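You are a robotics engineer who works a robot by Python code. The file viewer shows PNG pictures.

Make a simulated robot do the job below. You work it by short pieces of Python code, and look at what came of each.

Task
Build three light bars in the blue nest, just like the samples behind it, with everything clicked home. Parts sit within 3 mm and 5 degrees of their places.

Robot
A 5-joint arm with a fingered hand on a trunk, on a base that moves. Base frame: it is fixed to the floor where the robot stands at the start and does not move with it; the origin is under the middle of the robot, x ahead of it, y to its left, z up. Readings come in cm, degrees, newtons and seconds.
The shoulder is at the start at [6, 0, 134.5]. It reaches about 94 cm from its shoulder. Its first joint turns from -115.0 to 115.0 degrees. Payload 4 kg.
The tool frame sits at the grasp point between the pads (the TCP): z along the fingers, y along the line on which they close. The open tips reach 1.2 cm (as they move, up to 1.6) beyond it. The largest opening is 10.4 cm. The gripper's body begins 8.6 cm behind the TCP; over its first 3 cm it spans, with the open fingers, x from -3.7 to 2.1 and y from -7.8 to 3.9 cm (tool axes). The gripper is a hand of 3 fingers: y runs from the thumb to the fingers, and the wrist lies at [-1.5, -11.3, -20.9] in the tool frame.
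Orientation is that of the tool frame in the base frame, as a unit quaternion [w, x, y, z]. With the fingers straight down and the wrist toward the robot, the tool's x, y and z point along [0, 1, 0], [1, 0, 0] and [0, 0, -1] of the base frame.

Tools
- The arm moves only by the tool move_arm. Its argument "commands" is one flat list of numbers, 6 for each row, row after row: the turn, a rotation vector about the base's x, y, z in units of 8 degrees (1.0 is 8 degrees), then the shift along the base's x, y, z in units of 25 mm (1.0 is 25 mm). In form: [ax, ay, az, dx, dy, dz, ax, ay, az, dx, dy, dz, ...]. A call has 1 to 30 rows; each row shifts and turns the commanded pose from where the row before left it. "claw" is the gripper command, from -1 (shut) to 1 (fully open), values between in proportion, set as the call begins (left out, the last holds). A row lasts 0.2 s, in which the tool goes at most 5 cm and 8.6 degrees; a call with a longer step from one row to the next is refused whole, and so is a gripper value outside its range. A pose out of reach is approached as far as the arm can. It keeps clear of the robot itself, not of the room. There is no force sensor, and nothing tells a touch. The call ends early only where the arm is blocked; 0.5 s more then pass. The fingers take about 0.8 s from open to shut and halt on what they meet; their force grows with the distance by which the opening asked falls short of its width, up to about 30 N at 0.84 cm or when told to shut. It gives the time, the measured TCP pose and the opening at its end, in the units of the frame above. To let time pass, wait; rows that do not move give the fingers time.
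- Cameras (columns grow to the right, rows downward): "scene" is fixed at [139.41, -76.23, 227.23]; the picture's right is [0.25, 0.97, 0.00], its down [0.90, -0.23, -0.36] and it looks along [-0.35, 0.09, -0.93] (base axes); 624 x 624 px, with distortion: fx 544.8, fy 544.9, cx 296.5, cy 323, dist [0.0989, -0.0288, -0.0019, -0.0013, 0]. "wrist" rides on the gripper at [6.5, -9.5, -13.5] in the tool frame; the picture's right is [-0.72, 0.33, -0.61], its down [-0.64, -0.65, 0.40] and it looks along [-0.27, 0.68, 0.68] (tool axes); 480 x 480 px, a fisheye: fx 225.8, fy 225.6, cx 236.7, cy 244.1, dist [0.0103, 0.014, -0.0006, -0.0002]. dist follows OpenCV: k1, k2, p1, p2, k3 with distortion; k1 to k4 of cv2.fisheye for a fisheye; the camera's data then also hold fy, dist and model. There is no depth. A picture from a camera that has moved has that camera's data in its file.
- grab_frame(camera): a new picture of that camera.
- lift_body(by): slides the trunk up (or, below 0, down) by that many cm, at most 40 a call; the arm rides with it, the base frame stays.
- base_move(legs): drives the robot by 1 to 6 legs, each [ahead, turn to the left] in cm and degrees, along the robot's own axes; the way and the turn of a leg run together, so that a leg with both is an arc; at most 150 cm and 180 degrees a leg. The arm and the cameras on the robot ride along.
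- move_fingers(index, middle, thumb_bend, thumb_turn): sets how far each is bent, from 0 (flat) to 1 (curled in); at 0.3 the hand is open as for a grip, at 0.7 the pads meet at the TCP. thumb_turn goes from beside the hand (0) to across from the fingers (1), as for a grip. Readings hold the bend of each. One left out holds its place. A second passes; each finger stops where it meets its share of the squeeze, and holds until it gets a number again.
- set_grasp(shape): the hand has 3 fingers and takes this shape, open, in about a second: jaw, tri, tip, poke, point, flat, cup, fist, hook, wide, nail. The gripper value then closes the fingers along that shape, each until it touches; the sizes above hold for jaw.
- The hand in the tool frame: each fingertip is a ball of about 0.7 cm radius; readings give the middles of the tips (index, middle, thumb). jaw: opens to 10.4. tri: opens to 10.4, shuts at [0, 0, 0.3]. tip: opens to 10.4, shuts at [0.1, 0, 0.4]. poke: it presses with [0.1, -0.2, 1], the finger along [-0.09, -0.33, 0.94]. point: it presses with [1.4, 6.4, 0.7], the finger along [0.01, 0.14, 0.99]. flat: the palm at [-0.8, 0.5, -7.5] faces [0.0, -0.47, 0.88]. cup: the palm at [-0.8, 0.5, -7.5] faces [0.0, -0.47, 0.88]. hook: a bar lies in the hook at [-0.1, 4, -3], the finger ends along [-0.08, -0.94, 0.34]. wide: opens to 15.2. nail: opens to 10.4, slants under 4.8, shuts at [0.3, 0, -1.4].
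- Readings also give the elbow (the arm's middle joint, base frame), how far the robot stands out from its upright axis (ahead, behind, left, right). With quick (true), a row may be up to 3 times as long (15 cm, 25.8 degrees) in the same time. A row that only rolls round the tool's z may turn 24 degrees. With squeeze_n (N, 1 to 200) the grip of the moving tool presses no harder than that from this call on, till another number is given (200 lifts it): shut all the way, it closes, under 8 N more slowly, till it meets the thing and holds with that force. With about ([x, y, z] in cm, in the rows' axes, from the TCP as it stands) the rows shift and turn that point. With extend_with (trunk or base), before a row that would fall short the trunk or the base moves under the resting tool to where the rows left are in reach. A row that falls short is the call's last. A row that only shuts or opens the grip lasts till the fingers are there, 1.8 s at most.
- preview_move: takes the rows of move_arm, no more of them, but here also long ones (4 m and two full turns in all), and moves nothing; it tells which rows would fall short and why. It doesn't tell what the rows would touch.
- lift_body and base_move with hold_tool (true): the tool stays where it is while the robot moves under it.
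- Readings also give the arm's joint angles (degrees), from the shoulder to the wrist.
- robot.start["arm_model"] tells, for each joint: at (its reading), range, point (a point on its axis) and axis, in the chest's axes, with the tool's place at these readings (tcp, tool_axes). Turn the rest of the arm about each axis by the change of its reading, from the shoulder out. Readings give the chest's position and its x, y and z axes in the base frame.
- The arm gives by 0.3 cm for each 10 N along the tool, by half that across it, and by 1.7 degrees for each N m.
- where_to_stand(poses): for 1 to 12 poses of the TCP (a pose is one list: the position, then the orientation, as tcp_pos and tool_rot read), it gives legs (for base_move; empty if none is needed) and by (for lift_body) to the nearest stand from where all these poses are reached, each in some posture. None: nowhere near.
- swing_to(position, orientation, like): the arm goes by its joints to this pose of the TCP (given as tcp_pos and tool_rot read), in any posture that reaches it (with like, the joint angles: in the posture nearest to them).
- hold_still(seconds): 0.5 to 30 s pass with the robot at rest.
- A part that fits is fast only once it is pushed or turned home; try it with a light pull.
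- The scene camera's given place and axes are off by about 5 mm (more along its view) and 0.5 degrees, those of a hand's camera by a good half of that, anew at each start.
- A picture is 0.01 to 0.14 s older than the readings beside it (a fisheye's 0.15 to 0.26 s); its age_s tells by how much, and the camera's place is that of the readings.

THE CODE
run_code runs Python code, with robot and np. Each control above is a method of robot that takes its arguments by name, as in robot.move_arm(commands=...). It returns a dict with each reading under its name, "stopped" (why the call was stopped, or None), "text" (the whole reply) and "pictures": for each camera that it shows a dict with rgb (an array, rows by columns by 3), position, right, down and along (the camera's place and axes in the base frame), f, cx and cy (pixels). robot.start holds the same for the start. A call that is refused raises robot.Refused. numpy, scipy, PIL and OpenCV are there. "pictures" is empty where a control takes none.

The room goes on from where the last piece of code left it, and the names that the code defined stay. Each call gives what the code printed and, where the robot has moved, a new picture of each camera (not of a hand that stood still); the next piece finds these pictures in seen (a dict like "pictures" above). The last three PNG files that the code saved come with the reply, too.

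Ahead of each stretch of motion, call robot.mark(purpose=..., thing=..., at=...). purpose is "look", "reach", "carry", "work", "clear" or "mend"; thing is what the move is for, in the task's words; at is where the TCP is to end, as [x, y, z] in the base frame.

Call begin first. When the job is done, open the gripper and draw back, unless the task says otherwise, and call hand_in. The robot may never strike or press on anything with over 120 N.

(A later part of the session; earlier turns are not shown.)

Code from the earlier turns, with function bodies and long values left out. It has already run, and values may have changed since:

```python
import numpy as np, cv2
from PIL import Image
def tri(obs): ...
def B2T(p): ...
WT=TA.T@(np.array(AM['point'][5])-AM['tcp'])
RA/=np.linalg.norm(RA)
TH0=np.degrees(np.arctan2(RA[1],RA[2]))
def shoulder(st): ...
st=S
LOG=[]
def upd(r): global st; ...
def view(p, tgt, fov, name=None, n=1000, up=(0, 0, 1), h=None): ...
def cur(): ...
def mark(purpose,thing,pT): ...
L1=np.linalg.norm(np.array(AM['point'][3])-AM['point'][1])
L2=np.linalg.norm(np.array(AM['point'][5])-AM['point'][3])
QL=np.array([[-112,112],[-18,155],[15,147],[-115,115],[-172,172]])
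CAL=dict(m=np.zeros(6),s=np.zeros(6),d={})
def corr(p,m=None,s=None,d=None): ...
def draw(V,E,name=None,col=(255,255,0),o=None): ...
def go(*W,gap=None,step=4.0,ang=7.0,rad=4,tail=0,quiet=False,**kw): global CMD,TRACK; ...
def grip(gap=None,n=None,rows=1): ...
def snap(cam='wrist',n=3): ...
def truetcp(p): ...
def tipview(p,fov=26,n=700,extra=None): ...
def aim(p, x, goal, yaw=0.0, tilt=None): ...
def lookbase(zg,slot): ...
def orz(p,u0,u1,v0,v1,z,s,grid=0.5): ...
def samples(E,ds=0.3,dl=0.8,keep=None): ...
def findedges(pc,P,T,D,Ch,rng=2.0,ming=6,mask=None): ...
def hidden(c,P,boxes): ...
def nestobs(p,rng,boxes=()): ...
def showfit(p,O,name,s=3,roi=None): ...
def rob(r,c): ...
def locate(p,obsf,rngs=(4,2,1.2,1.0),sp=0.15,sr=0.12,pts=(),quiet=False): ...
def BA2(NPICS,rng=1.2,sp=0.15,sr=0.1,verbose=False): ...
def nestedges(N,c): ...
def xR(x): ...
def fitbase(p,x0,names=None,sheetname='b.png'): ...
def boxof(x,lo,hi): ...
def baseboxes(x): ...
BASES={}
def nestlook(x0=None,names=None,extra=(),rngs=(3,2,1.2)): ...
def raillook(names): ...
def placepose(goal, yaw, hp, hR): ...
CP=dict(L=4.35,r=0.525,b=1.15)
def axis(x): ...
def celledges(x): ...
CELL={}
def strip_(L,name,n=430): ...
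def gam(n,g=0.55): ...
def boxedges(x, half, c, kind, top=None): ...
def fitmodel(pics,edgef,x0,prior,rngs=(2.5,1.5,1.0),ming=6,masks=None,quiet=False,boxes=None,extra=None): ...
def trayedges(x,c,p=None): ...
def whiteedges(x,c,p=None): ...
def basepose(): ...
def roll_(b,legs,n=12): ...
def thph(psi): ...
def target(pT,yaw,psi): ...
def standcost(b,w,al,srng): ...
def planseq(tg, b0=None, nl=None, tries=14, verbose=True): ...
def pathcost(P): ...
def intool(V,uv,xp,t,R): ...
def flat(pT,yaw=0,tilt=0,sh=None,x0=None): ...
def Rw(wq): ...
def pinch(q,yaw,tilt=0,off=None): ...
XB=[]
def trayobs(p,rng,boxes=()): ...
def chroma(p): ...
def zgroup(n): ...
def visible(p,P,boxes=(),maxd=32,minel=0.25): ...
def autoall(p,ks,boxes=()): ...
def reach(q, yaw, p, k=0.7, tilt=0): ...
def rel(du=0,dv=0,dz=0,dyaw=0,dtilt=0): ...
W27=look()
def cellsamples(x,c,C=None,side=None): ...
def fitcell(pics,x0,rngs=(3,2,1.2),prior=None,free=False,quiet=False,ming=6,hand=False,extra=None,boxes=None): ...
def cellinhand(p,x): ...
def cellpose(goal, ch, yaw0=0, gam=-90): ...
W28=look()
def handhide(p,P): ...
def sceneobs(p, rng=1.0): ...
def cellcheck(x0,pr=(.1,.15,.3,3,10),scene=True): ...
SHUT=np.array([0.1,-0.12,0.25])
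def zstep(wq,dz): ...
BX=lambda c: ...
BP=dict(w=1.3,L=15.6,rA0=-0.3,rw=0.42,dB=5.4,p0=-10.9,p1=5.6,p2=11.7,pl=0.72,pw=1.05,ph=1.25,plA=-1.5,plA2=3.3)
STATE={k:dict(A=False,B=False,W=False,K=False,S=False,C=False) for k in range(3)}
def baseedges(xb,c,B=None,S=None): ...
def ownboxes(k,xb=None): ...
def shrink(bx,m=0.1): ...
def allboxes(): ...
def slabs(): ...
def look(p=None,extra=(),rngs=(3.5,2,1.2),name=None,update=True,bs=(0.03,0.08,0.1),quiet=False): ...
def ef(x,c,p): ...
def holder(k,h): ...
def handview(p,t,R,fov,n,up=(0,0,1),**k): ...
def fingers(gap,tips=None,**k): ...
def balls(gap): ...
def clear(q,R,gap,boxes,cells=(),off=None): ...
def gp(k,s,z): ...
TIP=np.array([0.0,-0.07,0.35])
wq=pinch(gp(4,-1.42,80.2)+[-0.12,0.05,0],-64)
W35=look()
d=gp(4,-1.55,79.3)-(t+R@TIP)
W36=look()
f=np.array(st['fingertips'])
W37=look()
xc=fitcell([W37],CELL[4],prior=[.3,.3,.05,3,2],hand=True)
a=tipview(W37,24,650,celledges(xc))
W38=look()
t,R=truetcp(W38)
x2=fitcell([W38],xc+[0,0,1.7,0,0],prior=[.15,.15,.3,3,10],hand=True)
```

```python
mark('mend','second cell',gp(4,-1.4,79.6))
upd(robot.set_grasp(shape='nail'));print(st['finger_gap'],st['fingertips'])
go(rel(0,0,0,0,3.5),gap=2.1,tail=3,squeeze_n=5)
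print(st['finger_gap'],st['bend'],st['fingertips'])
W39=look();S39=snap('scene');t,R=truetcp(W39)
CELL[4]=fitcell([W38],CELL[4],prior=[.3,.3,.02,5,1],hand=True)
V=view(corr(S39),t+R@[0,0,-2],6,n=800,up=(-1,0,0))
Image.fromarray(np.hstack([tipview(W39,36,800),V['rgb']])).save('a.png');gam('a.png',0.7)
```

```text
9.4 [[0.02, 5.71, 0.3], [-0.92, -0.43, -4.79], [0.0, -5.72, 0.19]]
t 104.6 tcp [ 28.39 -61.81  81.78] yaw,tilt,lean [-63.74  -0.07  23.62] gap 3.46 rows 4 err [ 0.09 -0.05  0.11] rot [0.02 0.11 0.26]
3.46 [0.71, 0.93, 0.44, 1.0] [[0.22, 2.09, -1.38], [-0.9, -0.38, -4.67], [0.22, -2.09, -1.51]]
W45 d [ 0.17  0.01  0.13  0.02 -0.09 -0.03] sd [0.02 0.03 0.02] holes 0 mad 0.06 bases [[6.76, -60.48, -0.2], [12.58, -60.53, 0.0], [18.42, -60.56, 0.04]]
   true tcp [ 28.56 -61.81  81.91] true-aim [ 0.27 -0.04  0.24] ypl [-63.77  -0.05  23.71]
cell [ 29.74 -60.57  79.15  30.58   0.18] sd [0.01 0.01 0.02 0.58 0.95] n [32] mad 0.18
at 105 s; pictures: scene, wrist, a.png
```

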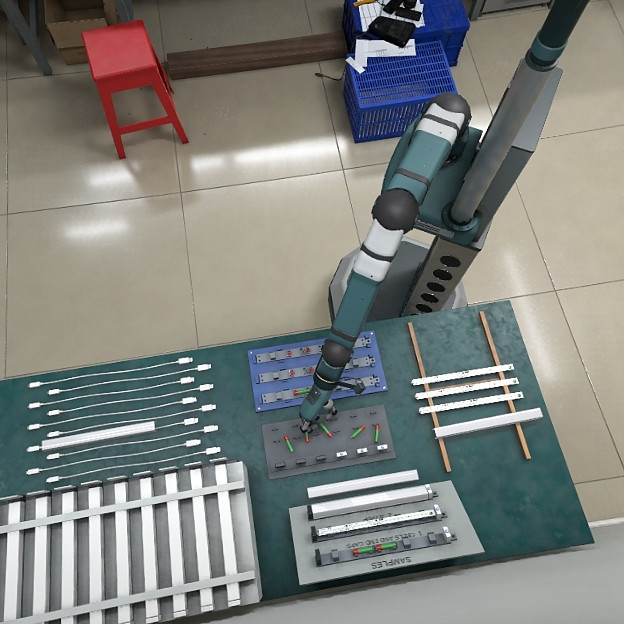

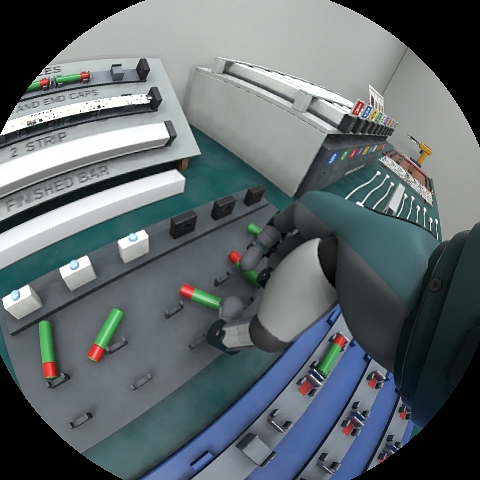

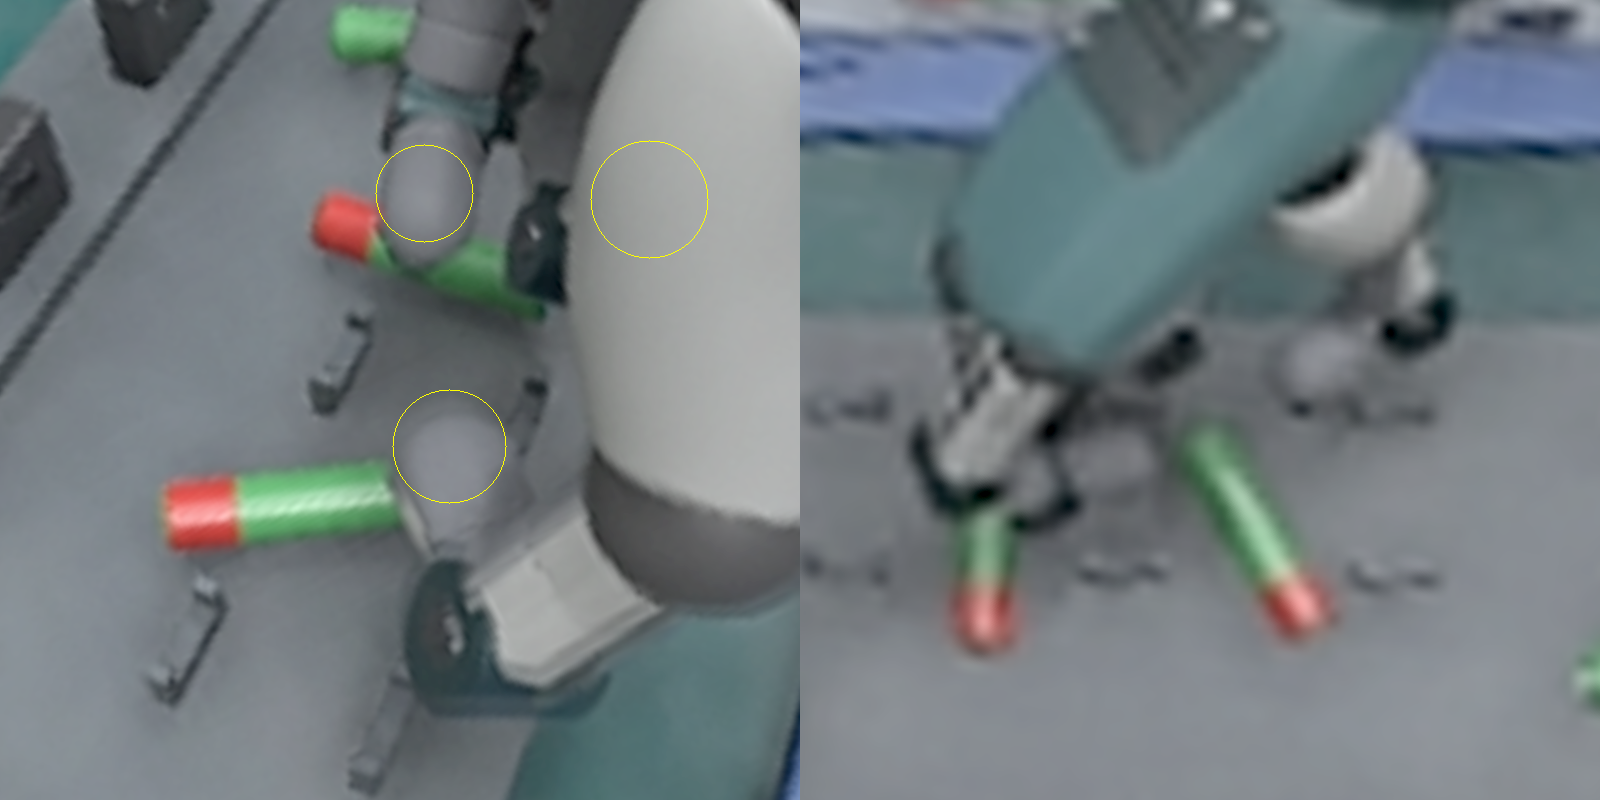

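```python
t,R=truetcp(W39);Vw=view(corr(W39),t+R@[0,-0.3,0.3],36,n=800);Vs=view(corr(S39),t+R@[0,0,-2],6,n=800,up=(-1,0,0))
for n,a,b in(('itip',[428,205],[315,460]),('iDIP',[445,108],[240,492]),('ttip',[450,455],[520,368]),('tIP',[505,640],[615,325]),('mDIP',[570,235],[370,355])):
    X,e=tri([(Vw,a),(Vs,b)]);print(n,R.T@(B2T(X)-t),e)
view(corr(W39),t+R@[0,0,-2],40,'a.png',1100);gam('a.png',0.7)
print(st['fingertips'])
```

```text
itip [ 0.12  1.91 -1.39] [array([ 4.53, -0.74]), array([1.62, 2.95])]
iDIP [ 0.04  3.51 -1.69] [array([-6.16,  0.91]), array([-2.15, -4.23])]
ttip [ 0.36 -2.37 -1.75] [array([-0.53,  0.09]), array([-0.16, -0.29])]
tIP [-0.13 -4.49 -1.31] [array([-20.48,   2.59]), array([ -5.64, -10.81])]
mDIP [-0.67  0.22 -3.13] [array([-12.6 ,   0.88]), array([-2.89, -7.66])]
[[0.22, 2.09, -1.38], [-0.9, -0.38, -4.67], [0.22, -2.09, -1.51]]
at 105 s; pictures: a.png
```

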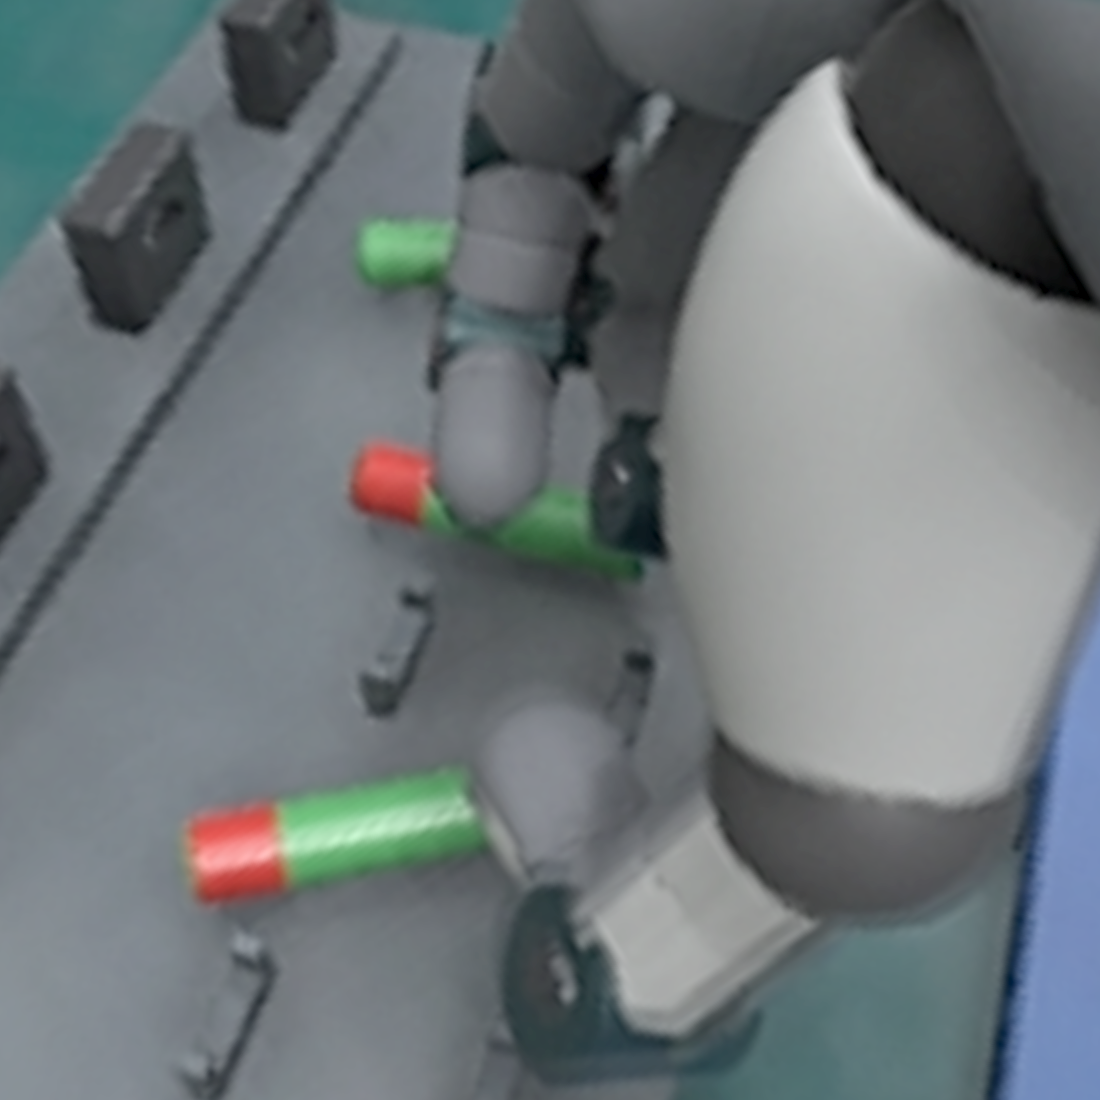

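```python
V1=view(corr(W36),[36.8,-66,80.3],30,n=1300,h=600);V2=view(corr(W36),[36.8,-55,80.3],34,n=1300,h=600)
Image.fromarray(np.vstack([V1['rgb'],V2['rgb']])).save('a.png');gam('a.png',0.7)
view(corr(W38),[54,-62,85],42,'b.png',1300,h=800)
V3=view(corr(W27),[36.8,-74.25,80.3],16,n=650);V4=view(corr(W28),[36.8,-63.35,80.3],12,n=650)
Image.fromarray(np.hstack([V3['rgb'],V4['rgb']])).save('c.png');gam('c.png',0.6)
```

```text
at 105 s; pictures: a.png, b.png, c.png
```

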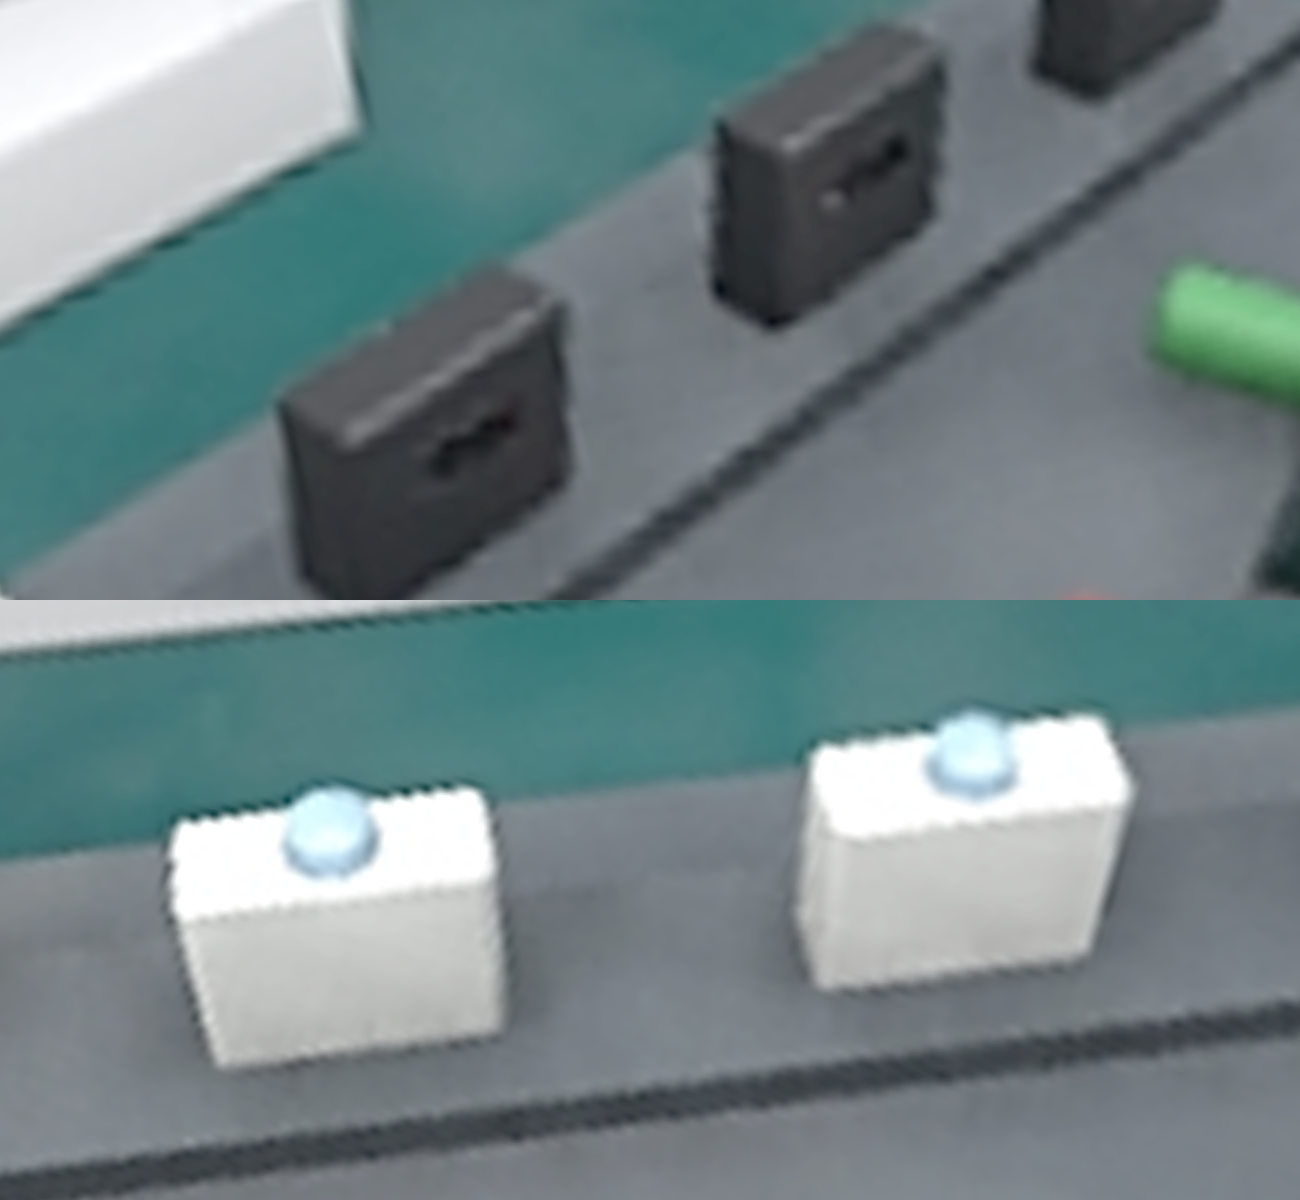

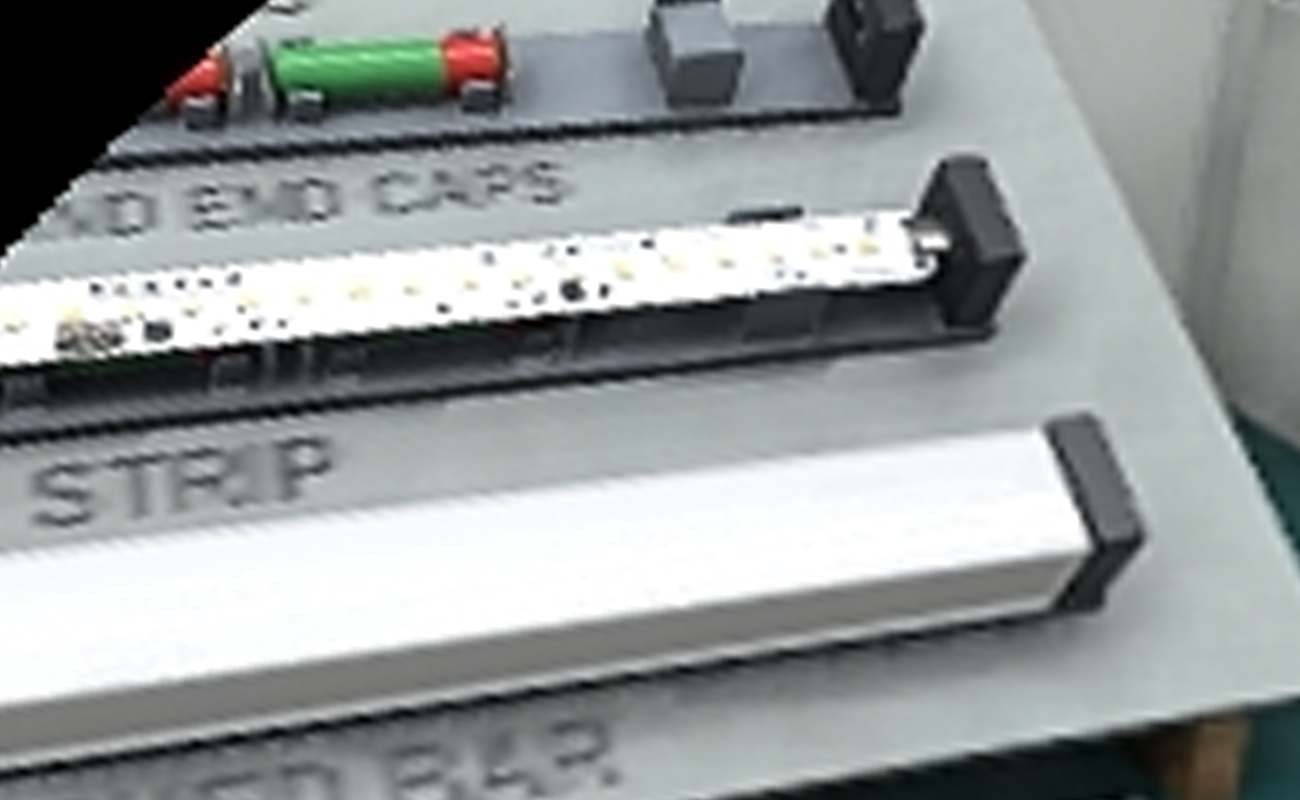

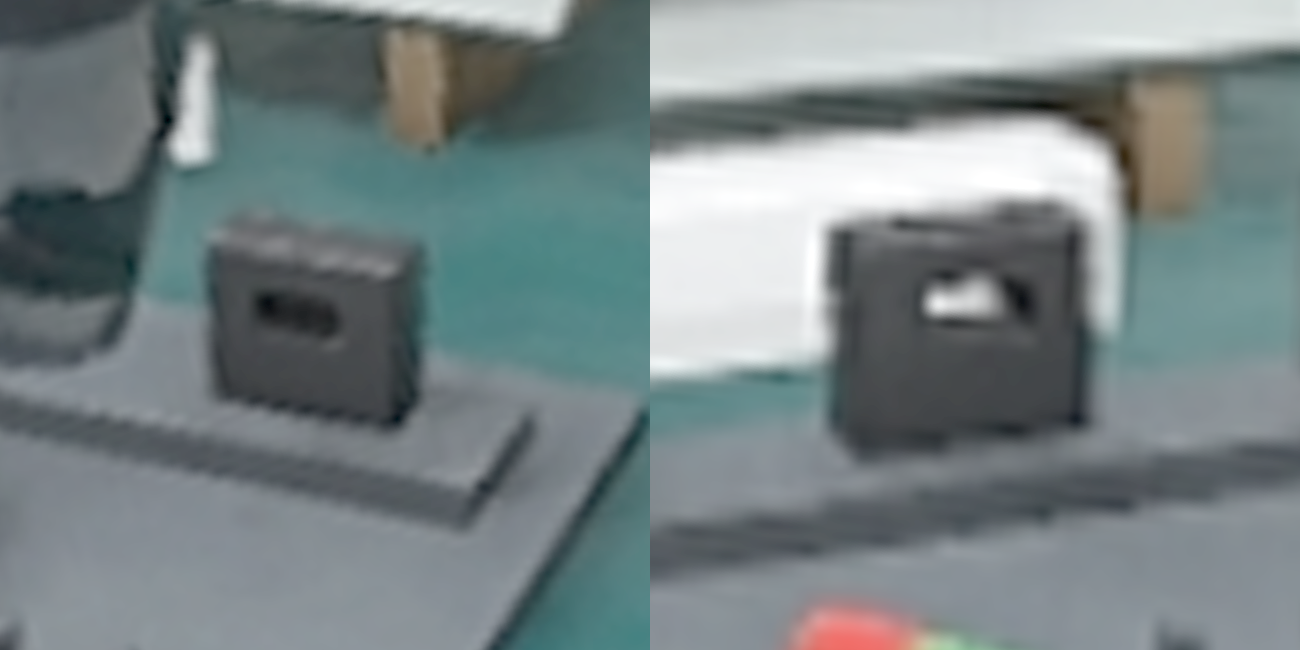

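```python
import inspect
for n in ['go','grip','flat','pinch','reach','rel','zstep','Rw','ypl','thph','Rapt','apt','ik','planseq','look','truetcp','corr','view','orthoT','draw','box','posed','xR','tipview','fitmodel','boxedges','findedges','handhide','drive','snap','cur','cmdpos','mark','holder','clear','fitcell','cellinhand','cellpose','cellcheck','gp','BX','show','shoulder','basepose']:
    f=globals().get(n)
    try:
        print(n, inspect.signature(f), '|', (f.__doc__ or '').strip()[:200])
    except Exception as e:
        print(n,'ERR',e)
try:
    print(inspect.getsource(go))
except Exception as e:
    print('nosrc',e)
print(cur(), shoulder(), basepose())
print(BASES, STATE, CELL)
```

```text
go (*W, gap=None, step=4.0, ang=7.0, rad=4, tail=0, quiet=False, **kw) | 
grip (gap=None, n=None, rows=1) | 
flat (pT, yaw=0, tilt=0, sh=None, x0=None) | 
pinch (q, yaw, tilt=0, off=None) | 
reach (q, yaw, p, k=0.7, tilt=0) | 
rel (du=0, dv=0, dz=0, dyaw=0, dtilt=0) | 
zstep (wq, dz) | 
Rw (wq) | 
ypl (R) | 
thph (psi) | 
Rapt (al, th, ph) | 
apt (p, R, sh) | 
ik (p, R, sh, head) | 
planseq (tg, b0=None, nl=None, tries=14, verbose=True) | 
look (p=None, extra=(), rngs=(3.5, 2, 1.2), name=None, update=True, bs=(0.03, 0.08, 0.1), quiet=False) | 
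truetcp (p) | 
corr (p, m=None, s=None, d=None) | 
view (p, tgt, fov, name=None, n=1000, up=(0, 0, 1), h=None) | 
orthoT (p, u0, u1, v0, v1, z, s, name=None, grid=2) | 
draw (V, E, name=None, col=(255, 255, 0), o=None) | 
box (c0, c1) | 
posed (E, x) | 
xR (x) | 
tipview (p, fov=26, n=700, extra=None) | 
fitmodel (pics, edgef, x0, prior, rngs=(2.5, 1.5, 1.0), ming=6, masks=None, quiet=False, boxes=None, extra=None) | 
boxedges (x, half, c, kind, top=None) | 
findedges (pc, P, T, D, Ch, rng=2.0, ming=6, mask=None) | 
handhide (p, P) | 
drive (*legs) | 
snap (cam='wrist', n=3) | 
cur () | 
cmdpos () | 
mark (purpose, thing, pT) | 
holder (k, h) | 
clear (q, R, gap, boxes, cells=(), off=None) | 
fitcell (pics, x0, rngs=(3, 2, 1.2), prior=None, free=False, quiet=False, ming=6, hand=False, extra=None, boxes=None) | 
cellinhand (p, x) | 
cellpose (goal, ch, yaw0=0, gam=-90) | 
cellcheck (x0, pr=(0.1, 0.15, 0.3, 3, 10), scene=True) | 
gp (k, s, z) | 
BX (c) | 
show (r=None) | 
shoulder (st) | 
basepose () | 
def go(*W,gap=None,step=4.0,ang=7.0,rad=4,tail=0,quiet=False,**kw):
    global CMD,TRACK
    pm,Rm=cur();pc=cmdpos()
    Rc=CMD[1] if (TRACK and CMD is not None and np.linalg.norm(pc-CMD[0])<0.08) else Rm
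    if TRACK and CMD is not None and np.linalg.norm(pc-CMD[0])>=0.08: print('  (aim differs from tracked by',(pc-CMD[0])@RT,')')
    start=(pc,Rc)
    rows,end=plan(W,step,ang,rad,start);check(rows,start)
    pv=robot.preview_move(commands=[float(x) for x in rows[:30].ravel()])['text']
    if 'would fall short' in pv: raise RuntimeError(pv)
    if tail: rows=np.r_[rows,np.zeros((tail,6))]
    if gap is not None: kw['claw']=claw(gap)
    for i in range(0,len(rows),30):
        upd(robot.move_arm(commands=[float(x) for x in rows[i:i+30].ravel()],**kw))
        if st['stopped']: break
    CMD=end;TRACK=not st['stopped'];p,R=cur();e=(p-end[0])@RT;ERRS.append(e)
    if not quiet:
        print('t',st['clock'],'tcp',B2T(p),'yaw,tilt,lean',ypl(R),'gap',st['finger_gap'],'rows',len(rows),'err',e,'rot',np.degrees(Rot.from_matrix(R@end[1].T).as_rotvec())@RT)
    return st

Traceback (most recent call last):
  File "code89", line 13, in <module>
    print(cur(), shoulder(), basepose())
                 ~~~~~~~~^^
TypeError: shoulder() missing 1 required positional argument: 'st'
at 105 s; pictures: none, as the robot has not moved
```

```python
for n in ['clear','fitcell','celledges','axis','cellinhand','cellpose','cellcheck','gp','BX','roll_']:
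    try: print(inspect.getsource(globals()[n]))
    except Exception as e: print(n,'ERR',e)
print(cur(), shoulder(st), basepose())
print(BASES, STATE, CELL, CAL)
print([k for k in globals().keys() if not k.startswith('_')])
```

```text
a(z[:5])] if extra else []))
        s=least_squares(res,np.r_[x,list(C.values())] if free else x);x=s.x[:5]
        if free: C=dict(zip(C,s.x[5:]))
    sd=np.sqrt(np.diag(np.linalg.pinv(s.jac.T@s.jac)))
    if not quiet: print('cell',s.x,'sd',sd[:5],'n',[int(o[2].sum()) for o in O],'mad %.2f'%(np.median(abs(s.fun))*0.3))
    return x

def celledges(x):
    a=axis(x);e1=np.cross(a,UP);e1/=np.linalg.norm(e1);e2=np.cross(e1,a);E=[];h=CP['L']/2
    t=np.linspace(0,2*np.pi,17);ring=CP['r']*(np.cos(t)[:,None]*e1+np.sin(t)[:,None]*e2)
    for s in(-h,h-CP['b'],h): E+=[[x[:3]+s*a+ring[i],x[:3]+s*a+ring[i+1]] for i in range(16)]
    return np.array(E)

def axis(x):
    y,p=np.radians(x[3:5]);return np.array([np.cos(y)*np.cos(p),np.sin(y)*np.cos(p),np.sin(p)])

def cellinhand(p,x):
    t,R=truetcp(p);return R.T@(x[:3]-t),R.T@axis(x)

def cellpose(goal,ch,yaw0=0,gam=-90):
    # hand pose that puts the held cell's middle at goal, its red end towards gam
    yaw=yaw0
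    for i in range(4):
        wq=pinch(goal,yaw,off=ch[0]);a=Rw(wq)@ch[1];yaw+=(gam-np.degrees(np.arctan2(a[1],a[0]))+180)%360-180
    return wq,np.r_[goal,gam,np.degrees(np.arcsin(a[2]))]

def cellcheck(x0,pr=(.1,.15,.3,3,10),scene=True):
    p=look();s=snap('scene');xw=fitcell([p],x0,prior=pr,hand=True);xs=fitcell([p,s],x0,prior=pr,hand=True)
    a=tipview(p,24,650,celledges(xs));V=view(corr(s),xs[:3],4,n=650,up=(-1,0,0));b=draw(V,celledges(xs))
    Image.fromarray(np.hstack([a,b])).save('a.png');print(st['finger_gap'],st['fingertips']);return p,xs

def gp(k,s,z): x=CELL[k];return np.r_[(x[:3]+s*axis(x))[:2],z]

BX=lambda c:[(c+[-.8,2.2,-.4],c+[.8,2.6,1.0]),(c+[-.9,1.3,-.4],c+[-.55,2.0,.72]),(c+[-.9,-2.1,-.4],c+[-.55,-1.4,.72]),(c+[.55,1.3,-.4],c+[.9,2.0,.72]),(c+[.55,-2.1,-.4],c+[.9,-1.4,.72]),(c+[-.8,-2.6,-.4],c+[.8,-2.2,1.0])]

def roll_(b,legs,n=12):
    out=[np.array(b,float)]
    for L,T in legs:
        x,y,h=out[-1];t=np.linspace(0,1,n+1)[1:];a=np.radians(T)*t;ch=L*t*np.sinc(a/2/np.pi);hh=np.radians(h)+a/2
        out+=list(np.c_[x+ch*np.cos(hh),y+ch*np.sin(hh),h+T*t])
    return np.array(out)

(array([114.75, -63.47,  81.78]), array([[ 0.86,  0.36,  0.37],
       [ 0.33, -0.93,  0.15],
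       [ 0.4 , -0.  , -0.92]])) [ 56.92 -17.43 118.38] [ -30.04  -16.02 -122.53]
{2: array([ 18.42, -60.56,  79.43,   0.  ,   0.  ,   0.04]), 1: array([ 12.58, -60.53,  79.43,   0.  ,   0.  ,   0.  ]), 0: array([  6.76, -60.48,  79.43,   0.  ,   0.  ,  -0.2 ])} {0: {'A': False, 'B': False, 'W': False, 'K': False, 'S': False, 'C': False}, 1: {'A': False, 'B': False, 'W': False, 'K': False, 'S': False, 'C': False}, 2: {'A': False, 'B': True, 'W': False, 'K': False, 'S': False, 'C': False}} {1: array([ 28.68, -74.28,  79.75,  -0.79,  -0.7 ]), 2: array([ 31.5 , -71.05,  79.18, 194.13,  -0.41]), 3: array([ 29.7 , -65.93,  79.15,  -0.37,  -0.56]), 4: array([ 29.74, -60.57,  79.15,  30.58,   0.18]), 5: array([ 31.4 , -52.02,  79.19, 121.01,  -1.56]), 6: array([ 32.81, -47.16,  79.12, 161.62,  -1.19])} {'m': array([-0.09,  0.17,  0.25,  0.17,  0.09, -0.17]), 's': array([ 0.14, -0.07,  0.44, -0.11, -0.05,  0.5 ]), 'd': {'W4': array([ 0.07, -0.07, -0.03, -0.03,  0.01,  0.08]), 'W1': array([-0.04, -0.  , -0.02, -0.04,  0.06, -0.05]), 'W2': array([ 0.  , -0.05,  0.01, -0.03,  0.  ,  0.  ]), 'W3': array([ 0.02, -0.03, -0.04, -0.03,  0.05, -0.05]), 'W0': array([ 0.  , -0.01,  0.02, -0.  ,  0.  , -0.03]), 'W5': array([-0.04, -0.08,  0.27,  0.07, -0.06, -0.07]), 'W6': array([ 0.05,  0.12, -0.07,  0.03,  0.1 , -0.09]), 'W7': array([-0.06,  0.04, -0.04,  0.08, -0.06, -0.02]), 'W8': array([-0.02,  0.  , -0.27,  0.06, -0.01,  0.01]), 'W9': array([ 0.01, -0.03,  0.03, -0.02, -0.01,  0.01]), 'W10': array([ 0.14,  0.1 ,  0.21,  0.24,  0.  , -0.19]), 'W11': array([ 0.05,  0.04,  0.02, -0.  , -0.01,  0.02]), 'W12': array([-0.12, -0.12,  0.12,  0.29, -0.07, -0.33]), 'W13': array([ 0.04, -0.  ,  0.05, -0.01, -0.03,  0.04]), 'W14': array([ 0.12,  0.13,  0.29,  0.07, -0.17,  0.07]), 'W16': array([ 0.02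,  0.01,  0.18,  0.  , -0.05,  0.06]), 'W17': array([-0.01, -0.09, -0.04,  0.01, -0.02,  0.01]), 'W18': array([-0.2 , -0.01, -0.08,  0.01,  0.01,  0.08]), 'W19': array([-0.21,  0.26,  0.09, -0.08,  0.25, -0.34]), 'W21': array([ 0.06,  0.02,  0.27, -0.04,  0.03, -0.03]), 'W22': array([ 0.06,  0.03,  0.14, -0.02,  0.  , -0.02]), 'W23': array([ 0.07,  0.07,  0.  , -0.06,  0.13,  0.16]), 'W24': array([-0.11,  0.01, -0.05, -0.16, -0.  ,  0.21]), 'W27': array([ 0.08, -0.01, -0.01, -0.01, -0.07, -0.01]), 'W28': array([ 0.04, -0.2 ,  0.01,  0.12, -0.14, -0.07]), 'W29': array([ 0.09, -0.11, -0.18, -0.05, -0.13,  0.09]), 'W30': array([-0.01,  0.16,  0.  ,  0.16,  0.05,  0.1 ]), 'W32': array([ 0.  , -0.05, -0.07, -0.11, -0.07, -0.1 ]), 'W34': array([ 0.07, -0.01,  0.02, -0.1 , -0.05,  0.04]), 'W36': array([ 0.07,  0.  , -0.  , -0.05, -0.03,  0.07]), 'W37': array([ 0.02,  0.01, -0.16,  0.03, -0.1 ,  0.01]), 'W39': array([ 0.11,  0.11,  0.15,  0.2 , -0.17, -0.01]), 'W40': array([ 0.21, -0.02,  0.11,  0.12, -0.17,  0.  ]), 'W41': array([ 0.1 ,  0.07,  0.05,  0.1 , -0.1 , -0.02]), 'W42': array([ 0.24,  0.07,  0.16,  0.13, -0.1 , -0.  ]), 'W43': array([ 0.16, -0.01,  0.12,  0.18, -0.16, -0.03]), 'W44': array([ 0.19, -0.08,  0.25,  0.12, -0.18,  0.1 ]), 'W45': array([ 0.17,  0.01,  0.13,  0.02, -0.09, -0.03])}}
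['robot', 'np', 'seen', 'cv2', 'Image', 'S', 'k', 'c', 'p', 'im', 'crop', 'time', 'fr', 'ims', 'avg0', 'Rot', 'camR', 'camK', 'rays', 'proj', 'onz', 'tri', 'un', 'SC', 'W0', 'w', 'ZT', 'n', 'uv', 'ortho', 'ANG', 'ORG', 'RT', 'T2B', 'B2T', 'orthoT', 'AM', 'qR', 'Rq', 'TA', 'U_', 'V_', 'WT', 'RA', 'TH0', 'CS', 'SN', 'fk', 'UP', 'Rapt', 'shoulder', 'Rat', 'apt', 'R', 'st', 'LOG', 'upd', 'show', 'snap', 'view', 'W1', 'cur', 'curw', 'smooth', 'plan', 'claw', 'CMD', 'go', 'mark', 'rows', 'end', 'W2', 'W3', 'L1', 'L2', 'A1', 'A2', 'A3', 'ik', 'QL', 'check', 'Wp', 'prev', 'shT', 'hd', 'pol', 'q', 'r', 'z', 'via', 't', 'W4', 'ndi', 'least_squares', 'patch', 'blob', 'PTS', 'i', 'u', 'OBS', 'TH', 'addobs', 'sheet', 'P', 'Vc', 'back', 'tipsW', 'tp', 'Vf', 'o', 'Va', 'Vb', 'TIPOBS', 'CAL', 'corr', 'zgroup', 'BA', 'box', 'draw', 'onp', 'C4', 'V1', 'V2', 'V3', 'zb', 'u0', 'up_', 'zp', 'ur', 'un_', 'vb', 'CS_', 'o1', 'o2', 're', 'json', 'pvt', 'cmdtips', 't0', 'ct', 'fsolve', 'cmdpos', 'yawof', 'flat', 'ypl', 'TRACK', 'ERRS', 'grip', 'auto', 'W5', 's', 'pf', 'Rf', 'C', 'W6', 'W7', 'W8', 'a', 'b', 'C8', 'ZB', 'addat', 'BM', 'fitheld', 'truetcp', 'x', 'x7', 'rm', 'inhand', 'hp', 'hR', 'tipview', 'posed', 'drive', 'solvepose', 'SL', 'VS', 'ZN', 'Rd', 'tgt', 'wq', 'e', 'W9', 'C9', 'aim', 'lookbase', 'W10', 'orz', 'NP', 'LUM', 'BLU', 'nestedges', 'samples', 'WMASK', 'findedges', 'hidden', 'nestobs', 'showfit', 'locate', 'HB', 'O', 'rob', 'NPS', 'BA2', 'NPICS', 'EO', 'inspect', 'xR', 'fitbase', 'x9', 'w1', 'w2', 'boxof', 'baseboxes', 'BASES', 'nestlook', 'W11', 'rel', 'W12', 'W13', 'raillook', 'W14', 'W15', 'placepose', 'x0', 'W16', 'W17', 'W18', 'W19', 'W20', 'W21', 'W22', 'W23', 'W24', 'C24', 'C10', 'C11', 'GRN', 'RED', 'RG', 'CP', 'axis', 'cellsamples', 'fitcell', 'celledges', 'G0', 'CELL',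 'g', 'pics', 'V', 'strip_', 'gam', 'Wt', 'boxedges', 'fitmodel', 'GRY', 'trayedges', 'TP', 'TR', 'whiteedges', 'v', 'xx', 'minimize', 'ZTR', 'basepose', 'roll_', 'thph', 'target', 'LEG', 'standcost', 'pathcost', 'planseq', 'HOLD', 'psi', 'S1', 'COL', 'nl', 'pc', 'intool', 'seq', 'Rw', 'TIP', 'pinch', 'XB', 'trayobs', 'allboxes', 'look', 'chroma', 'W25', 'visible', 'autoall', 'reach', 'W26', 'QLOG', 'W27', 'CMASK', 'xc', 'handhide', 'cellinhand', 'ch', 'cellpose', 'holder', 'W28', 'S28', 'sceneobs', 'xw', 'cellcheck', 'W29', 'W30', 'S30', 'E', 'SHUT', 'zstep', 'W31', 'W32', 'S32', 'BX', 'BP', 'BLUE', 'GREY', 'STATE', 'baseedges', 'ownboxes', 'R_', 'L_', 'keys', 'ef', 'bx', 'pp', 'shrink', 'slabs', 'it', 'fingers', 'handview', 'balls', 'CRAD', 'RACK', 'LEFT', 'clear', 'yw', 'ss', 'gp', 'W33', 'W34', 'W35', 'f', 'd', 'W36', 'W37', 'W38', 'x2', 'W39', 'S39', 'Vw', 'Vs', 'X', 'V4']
at 105 s; pictures: none, as the robot has not moved
```

```python
print(QL,WT,RA,TH0,L1,L2,TIP,SHUT,CP,XB,BP)
Sx=snap('scene');Wx=snap('wrist')
print(Sx['id'],Wx['id'])
Image.fromarray(Wx['rgb']).resize((960,960),Image.BICUBIC).save('a.png')
V=view(corr(Sx),[22,-60,79],24,'b.png',n=1000,up=(1,0,0))
```

```text
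[[-112  112]
 [ -18  155]
 [  15  147]
 [-115  115]
 [-172  172]] [ -1.5  -11.35 -20.92] [-0.   0.6  0.8] 37.00074689259631 34.137031212453145 35.66136705175504 [ 0.   -0.07  0.35] [ 0.1  -0.12  0.25] {'L': 4.35, 'r': 0.54, 'b': 1.1} [] {'w': 1.301248264647427, 'L': 15.6, 'rA0': -0.32299404744033244, 'rw': 0.4028102104608128, 'dB': 5.43223124247775, 'p0': -11.052450701707924, 'p1': 5.574784402895751, 'p2': 11.578811940250281, 'pl': 0.6408386934451891, 'pw': 1.0244938548154399, 'ph': 1.1259413198424577, 'plA': -1.5, 'plA2': 3.3}
S47 W48
at 105 s; pictures: a.png, b.png
```

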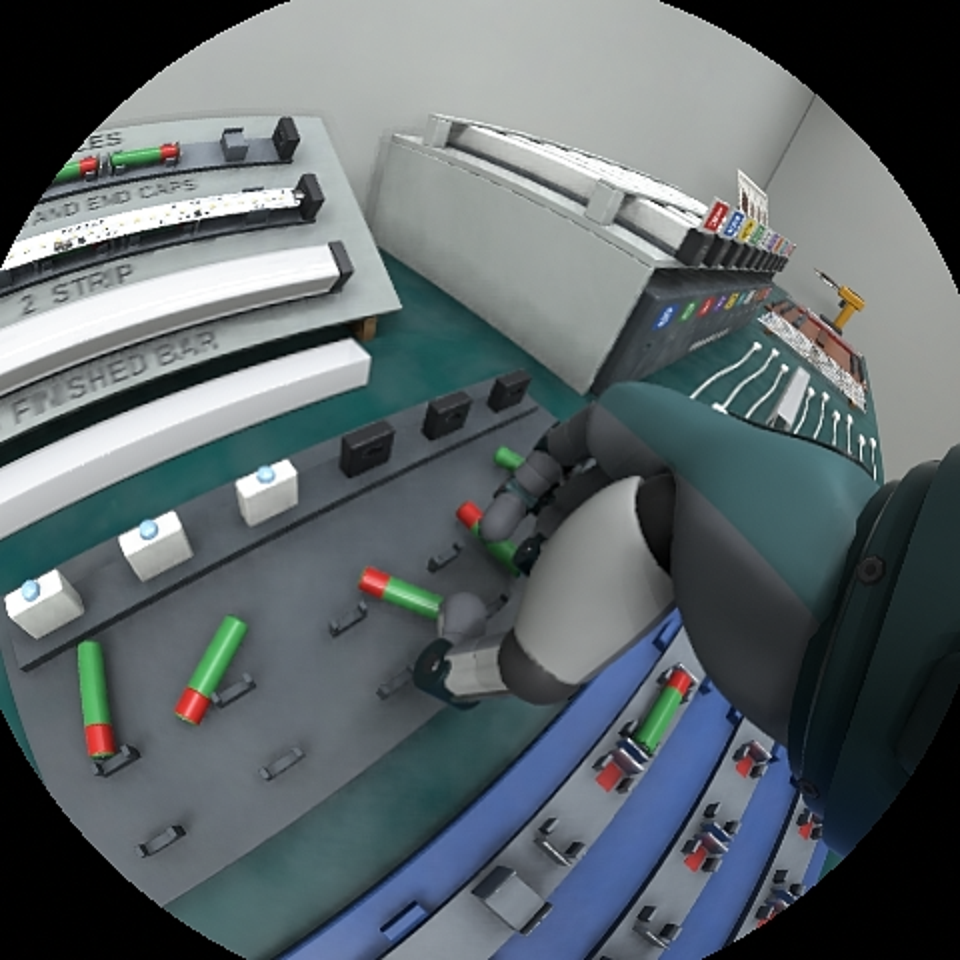

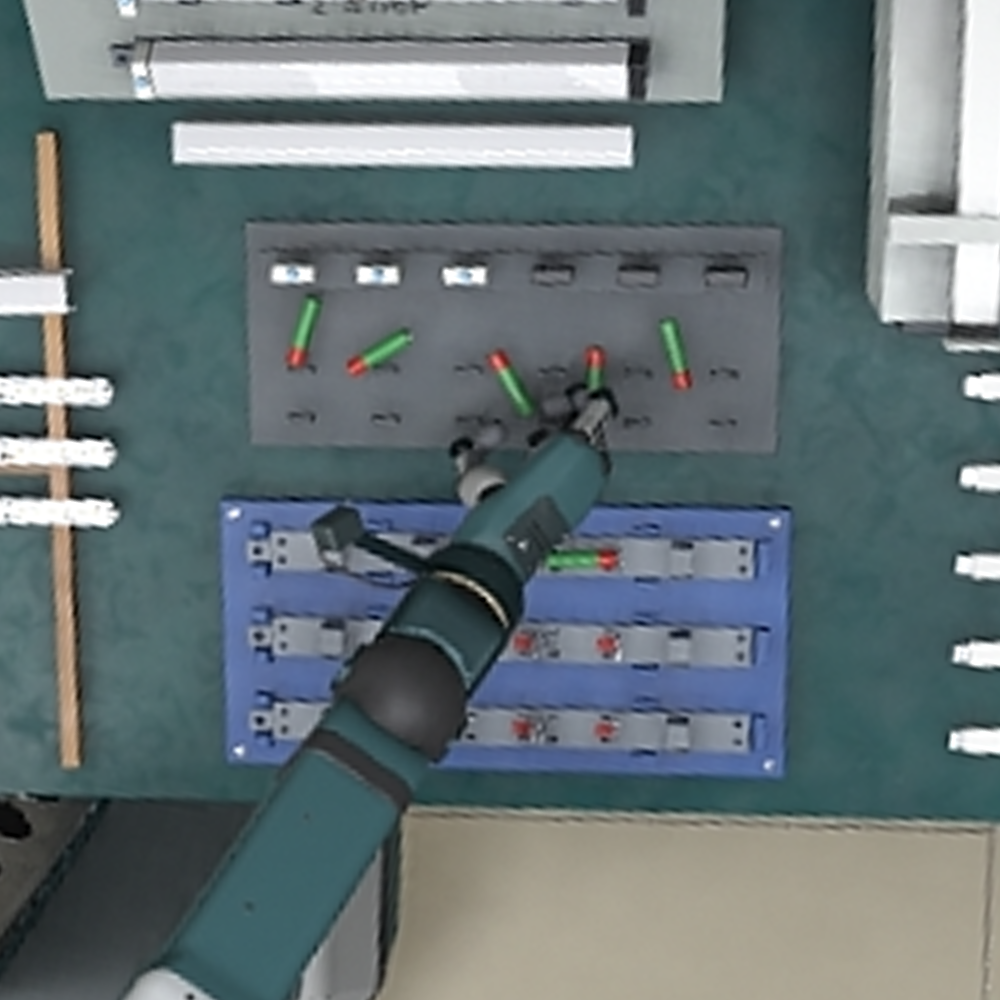

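```python
ALL={p['id']:p for p in LOG}
print([(p['id'],B2T(p['position']).round(0).tolist()) for p in LOG if p['model']=='fisheye' and p['id'] in CAL['d']])
look(Wx)
def sheetv(ps,tgt,wid,name,n=500,cols=3,E=None,g=0.6):
    ims=[]
    for p in ps:
        pc=corr(p);d=np.linalg.norm(B2T(pc['position'])-tgt);V=view(pc,tgt,np.degrees(2*np.arctan(wid/2/d)),n=n)
        o=((V['rgb']/255.)**g*255).astype(np.uint8)
        if E is not None: draw(V,E,o=o)
        cv2.putText(o,p['id'],(5,20),0,0.6,(255,255,0),1);ims.append(o)
    while len(ims)%cols: ims.append(np.zeros_like(ims[0]))
    Image.fromarray(np.vstack([np.hstack(ims[i:i+cols]) for i in range(0,len(ims),cols)])).save(name)
ids=['W34','W36','W37','W39','W42','W45']
sheetv([ALL[i] for i in ids],np.array([36.8,-63.35,80.1]),5,'a.png')
sheetv([ALL[i] for i in ids],np.array([36.8,-57.8,80.1]),5,'b.png',g=1.3)
```

```text
[('W1', [-14.0, -36.0, 110.0]), ('W2', [-13.0, -35.0, 110.0]), ('W3', [-13.0, -35.0, 94.0]), ('W4', [-5.0, -13.0, 99.0]), ('W5', [-4.0, -13.0, 95.0]), ('W6', [-4.0, -14.0, 94.0]), ('W7', [-4.0, -13.0, 93.0]), ('W8', [-3.0, -13.0, 98.0]), ('W9', [9.0, -53.0, 95.0]), ('W10', [9.0, -53.0, 94.0]), ('W11', [9.0, -53.0, 94.0]), ('W12', [9.0, -53.0, 93.0]), ('W13', [4.0, -53.0, 98.0]), ('W14', [1.0, -13.0, 95.0]), ('W16', [3.0, -53.0, 94.0]), ('W17', [3.0, -53.0, 94.0]), ('W18', [4.0, -53.0, 98.0]), ('W19', [6.0, -13.0, 95.0]), ('W21', [-3.0, -53.0, 95.0]), ('W22', [-3.0, -53.0, 95.0]), ('W23', [-3.0, -53.0, 94.0]), ('W24', [0.0, -53.0, 100.0]), ('W27', [15.0, -84.0, 89.0]), ('W28', [15.0, -83.0, 87.0]), ('W29', [13.0, -84.0, 94.0]), ('W30', [9.0, -52.0, 89.0]), ('W32', [9.0, -52.0, 88.0]), ('W34', [9.0, -51.0, 90.0]), ('W36', [9.0, -52.0, 88.0]), ('W37', [9.0, -51.0, 92.0]), ('W39', [25.0, -53.0, 96.0]), ('W40',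 [25.0, -53.0, 95.0]), ('W41', [25.0, -53.0, 96.0]), ('W42', [25.0, -53.0, 95.0]), ('W43', [25.0, -54.0, 95.0]), ('W44', [25.0, -54.0, 97.0]), ('W45', [25.0, -53.0, 97.0])]
W48 d [ 0.18  0.    0.13  0.02 -0.08 -0.04] sd [0.02 0.03 0.02] holes 0 mad 0.06 bases [[6.77, -60.48, -0.19], [12.58, -60.53, 0.0], [18.42, -60.56, 0.03]]
   true tcp [ 28.56 -61.81  81.91] true-aim [ 0.27 -0.04  0.23] ypl [-63.77  -0.05  23.7 ]
at 105 s; pictures: scene, wrist, a.png, b.png
```

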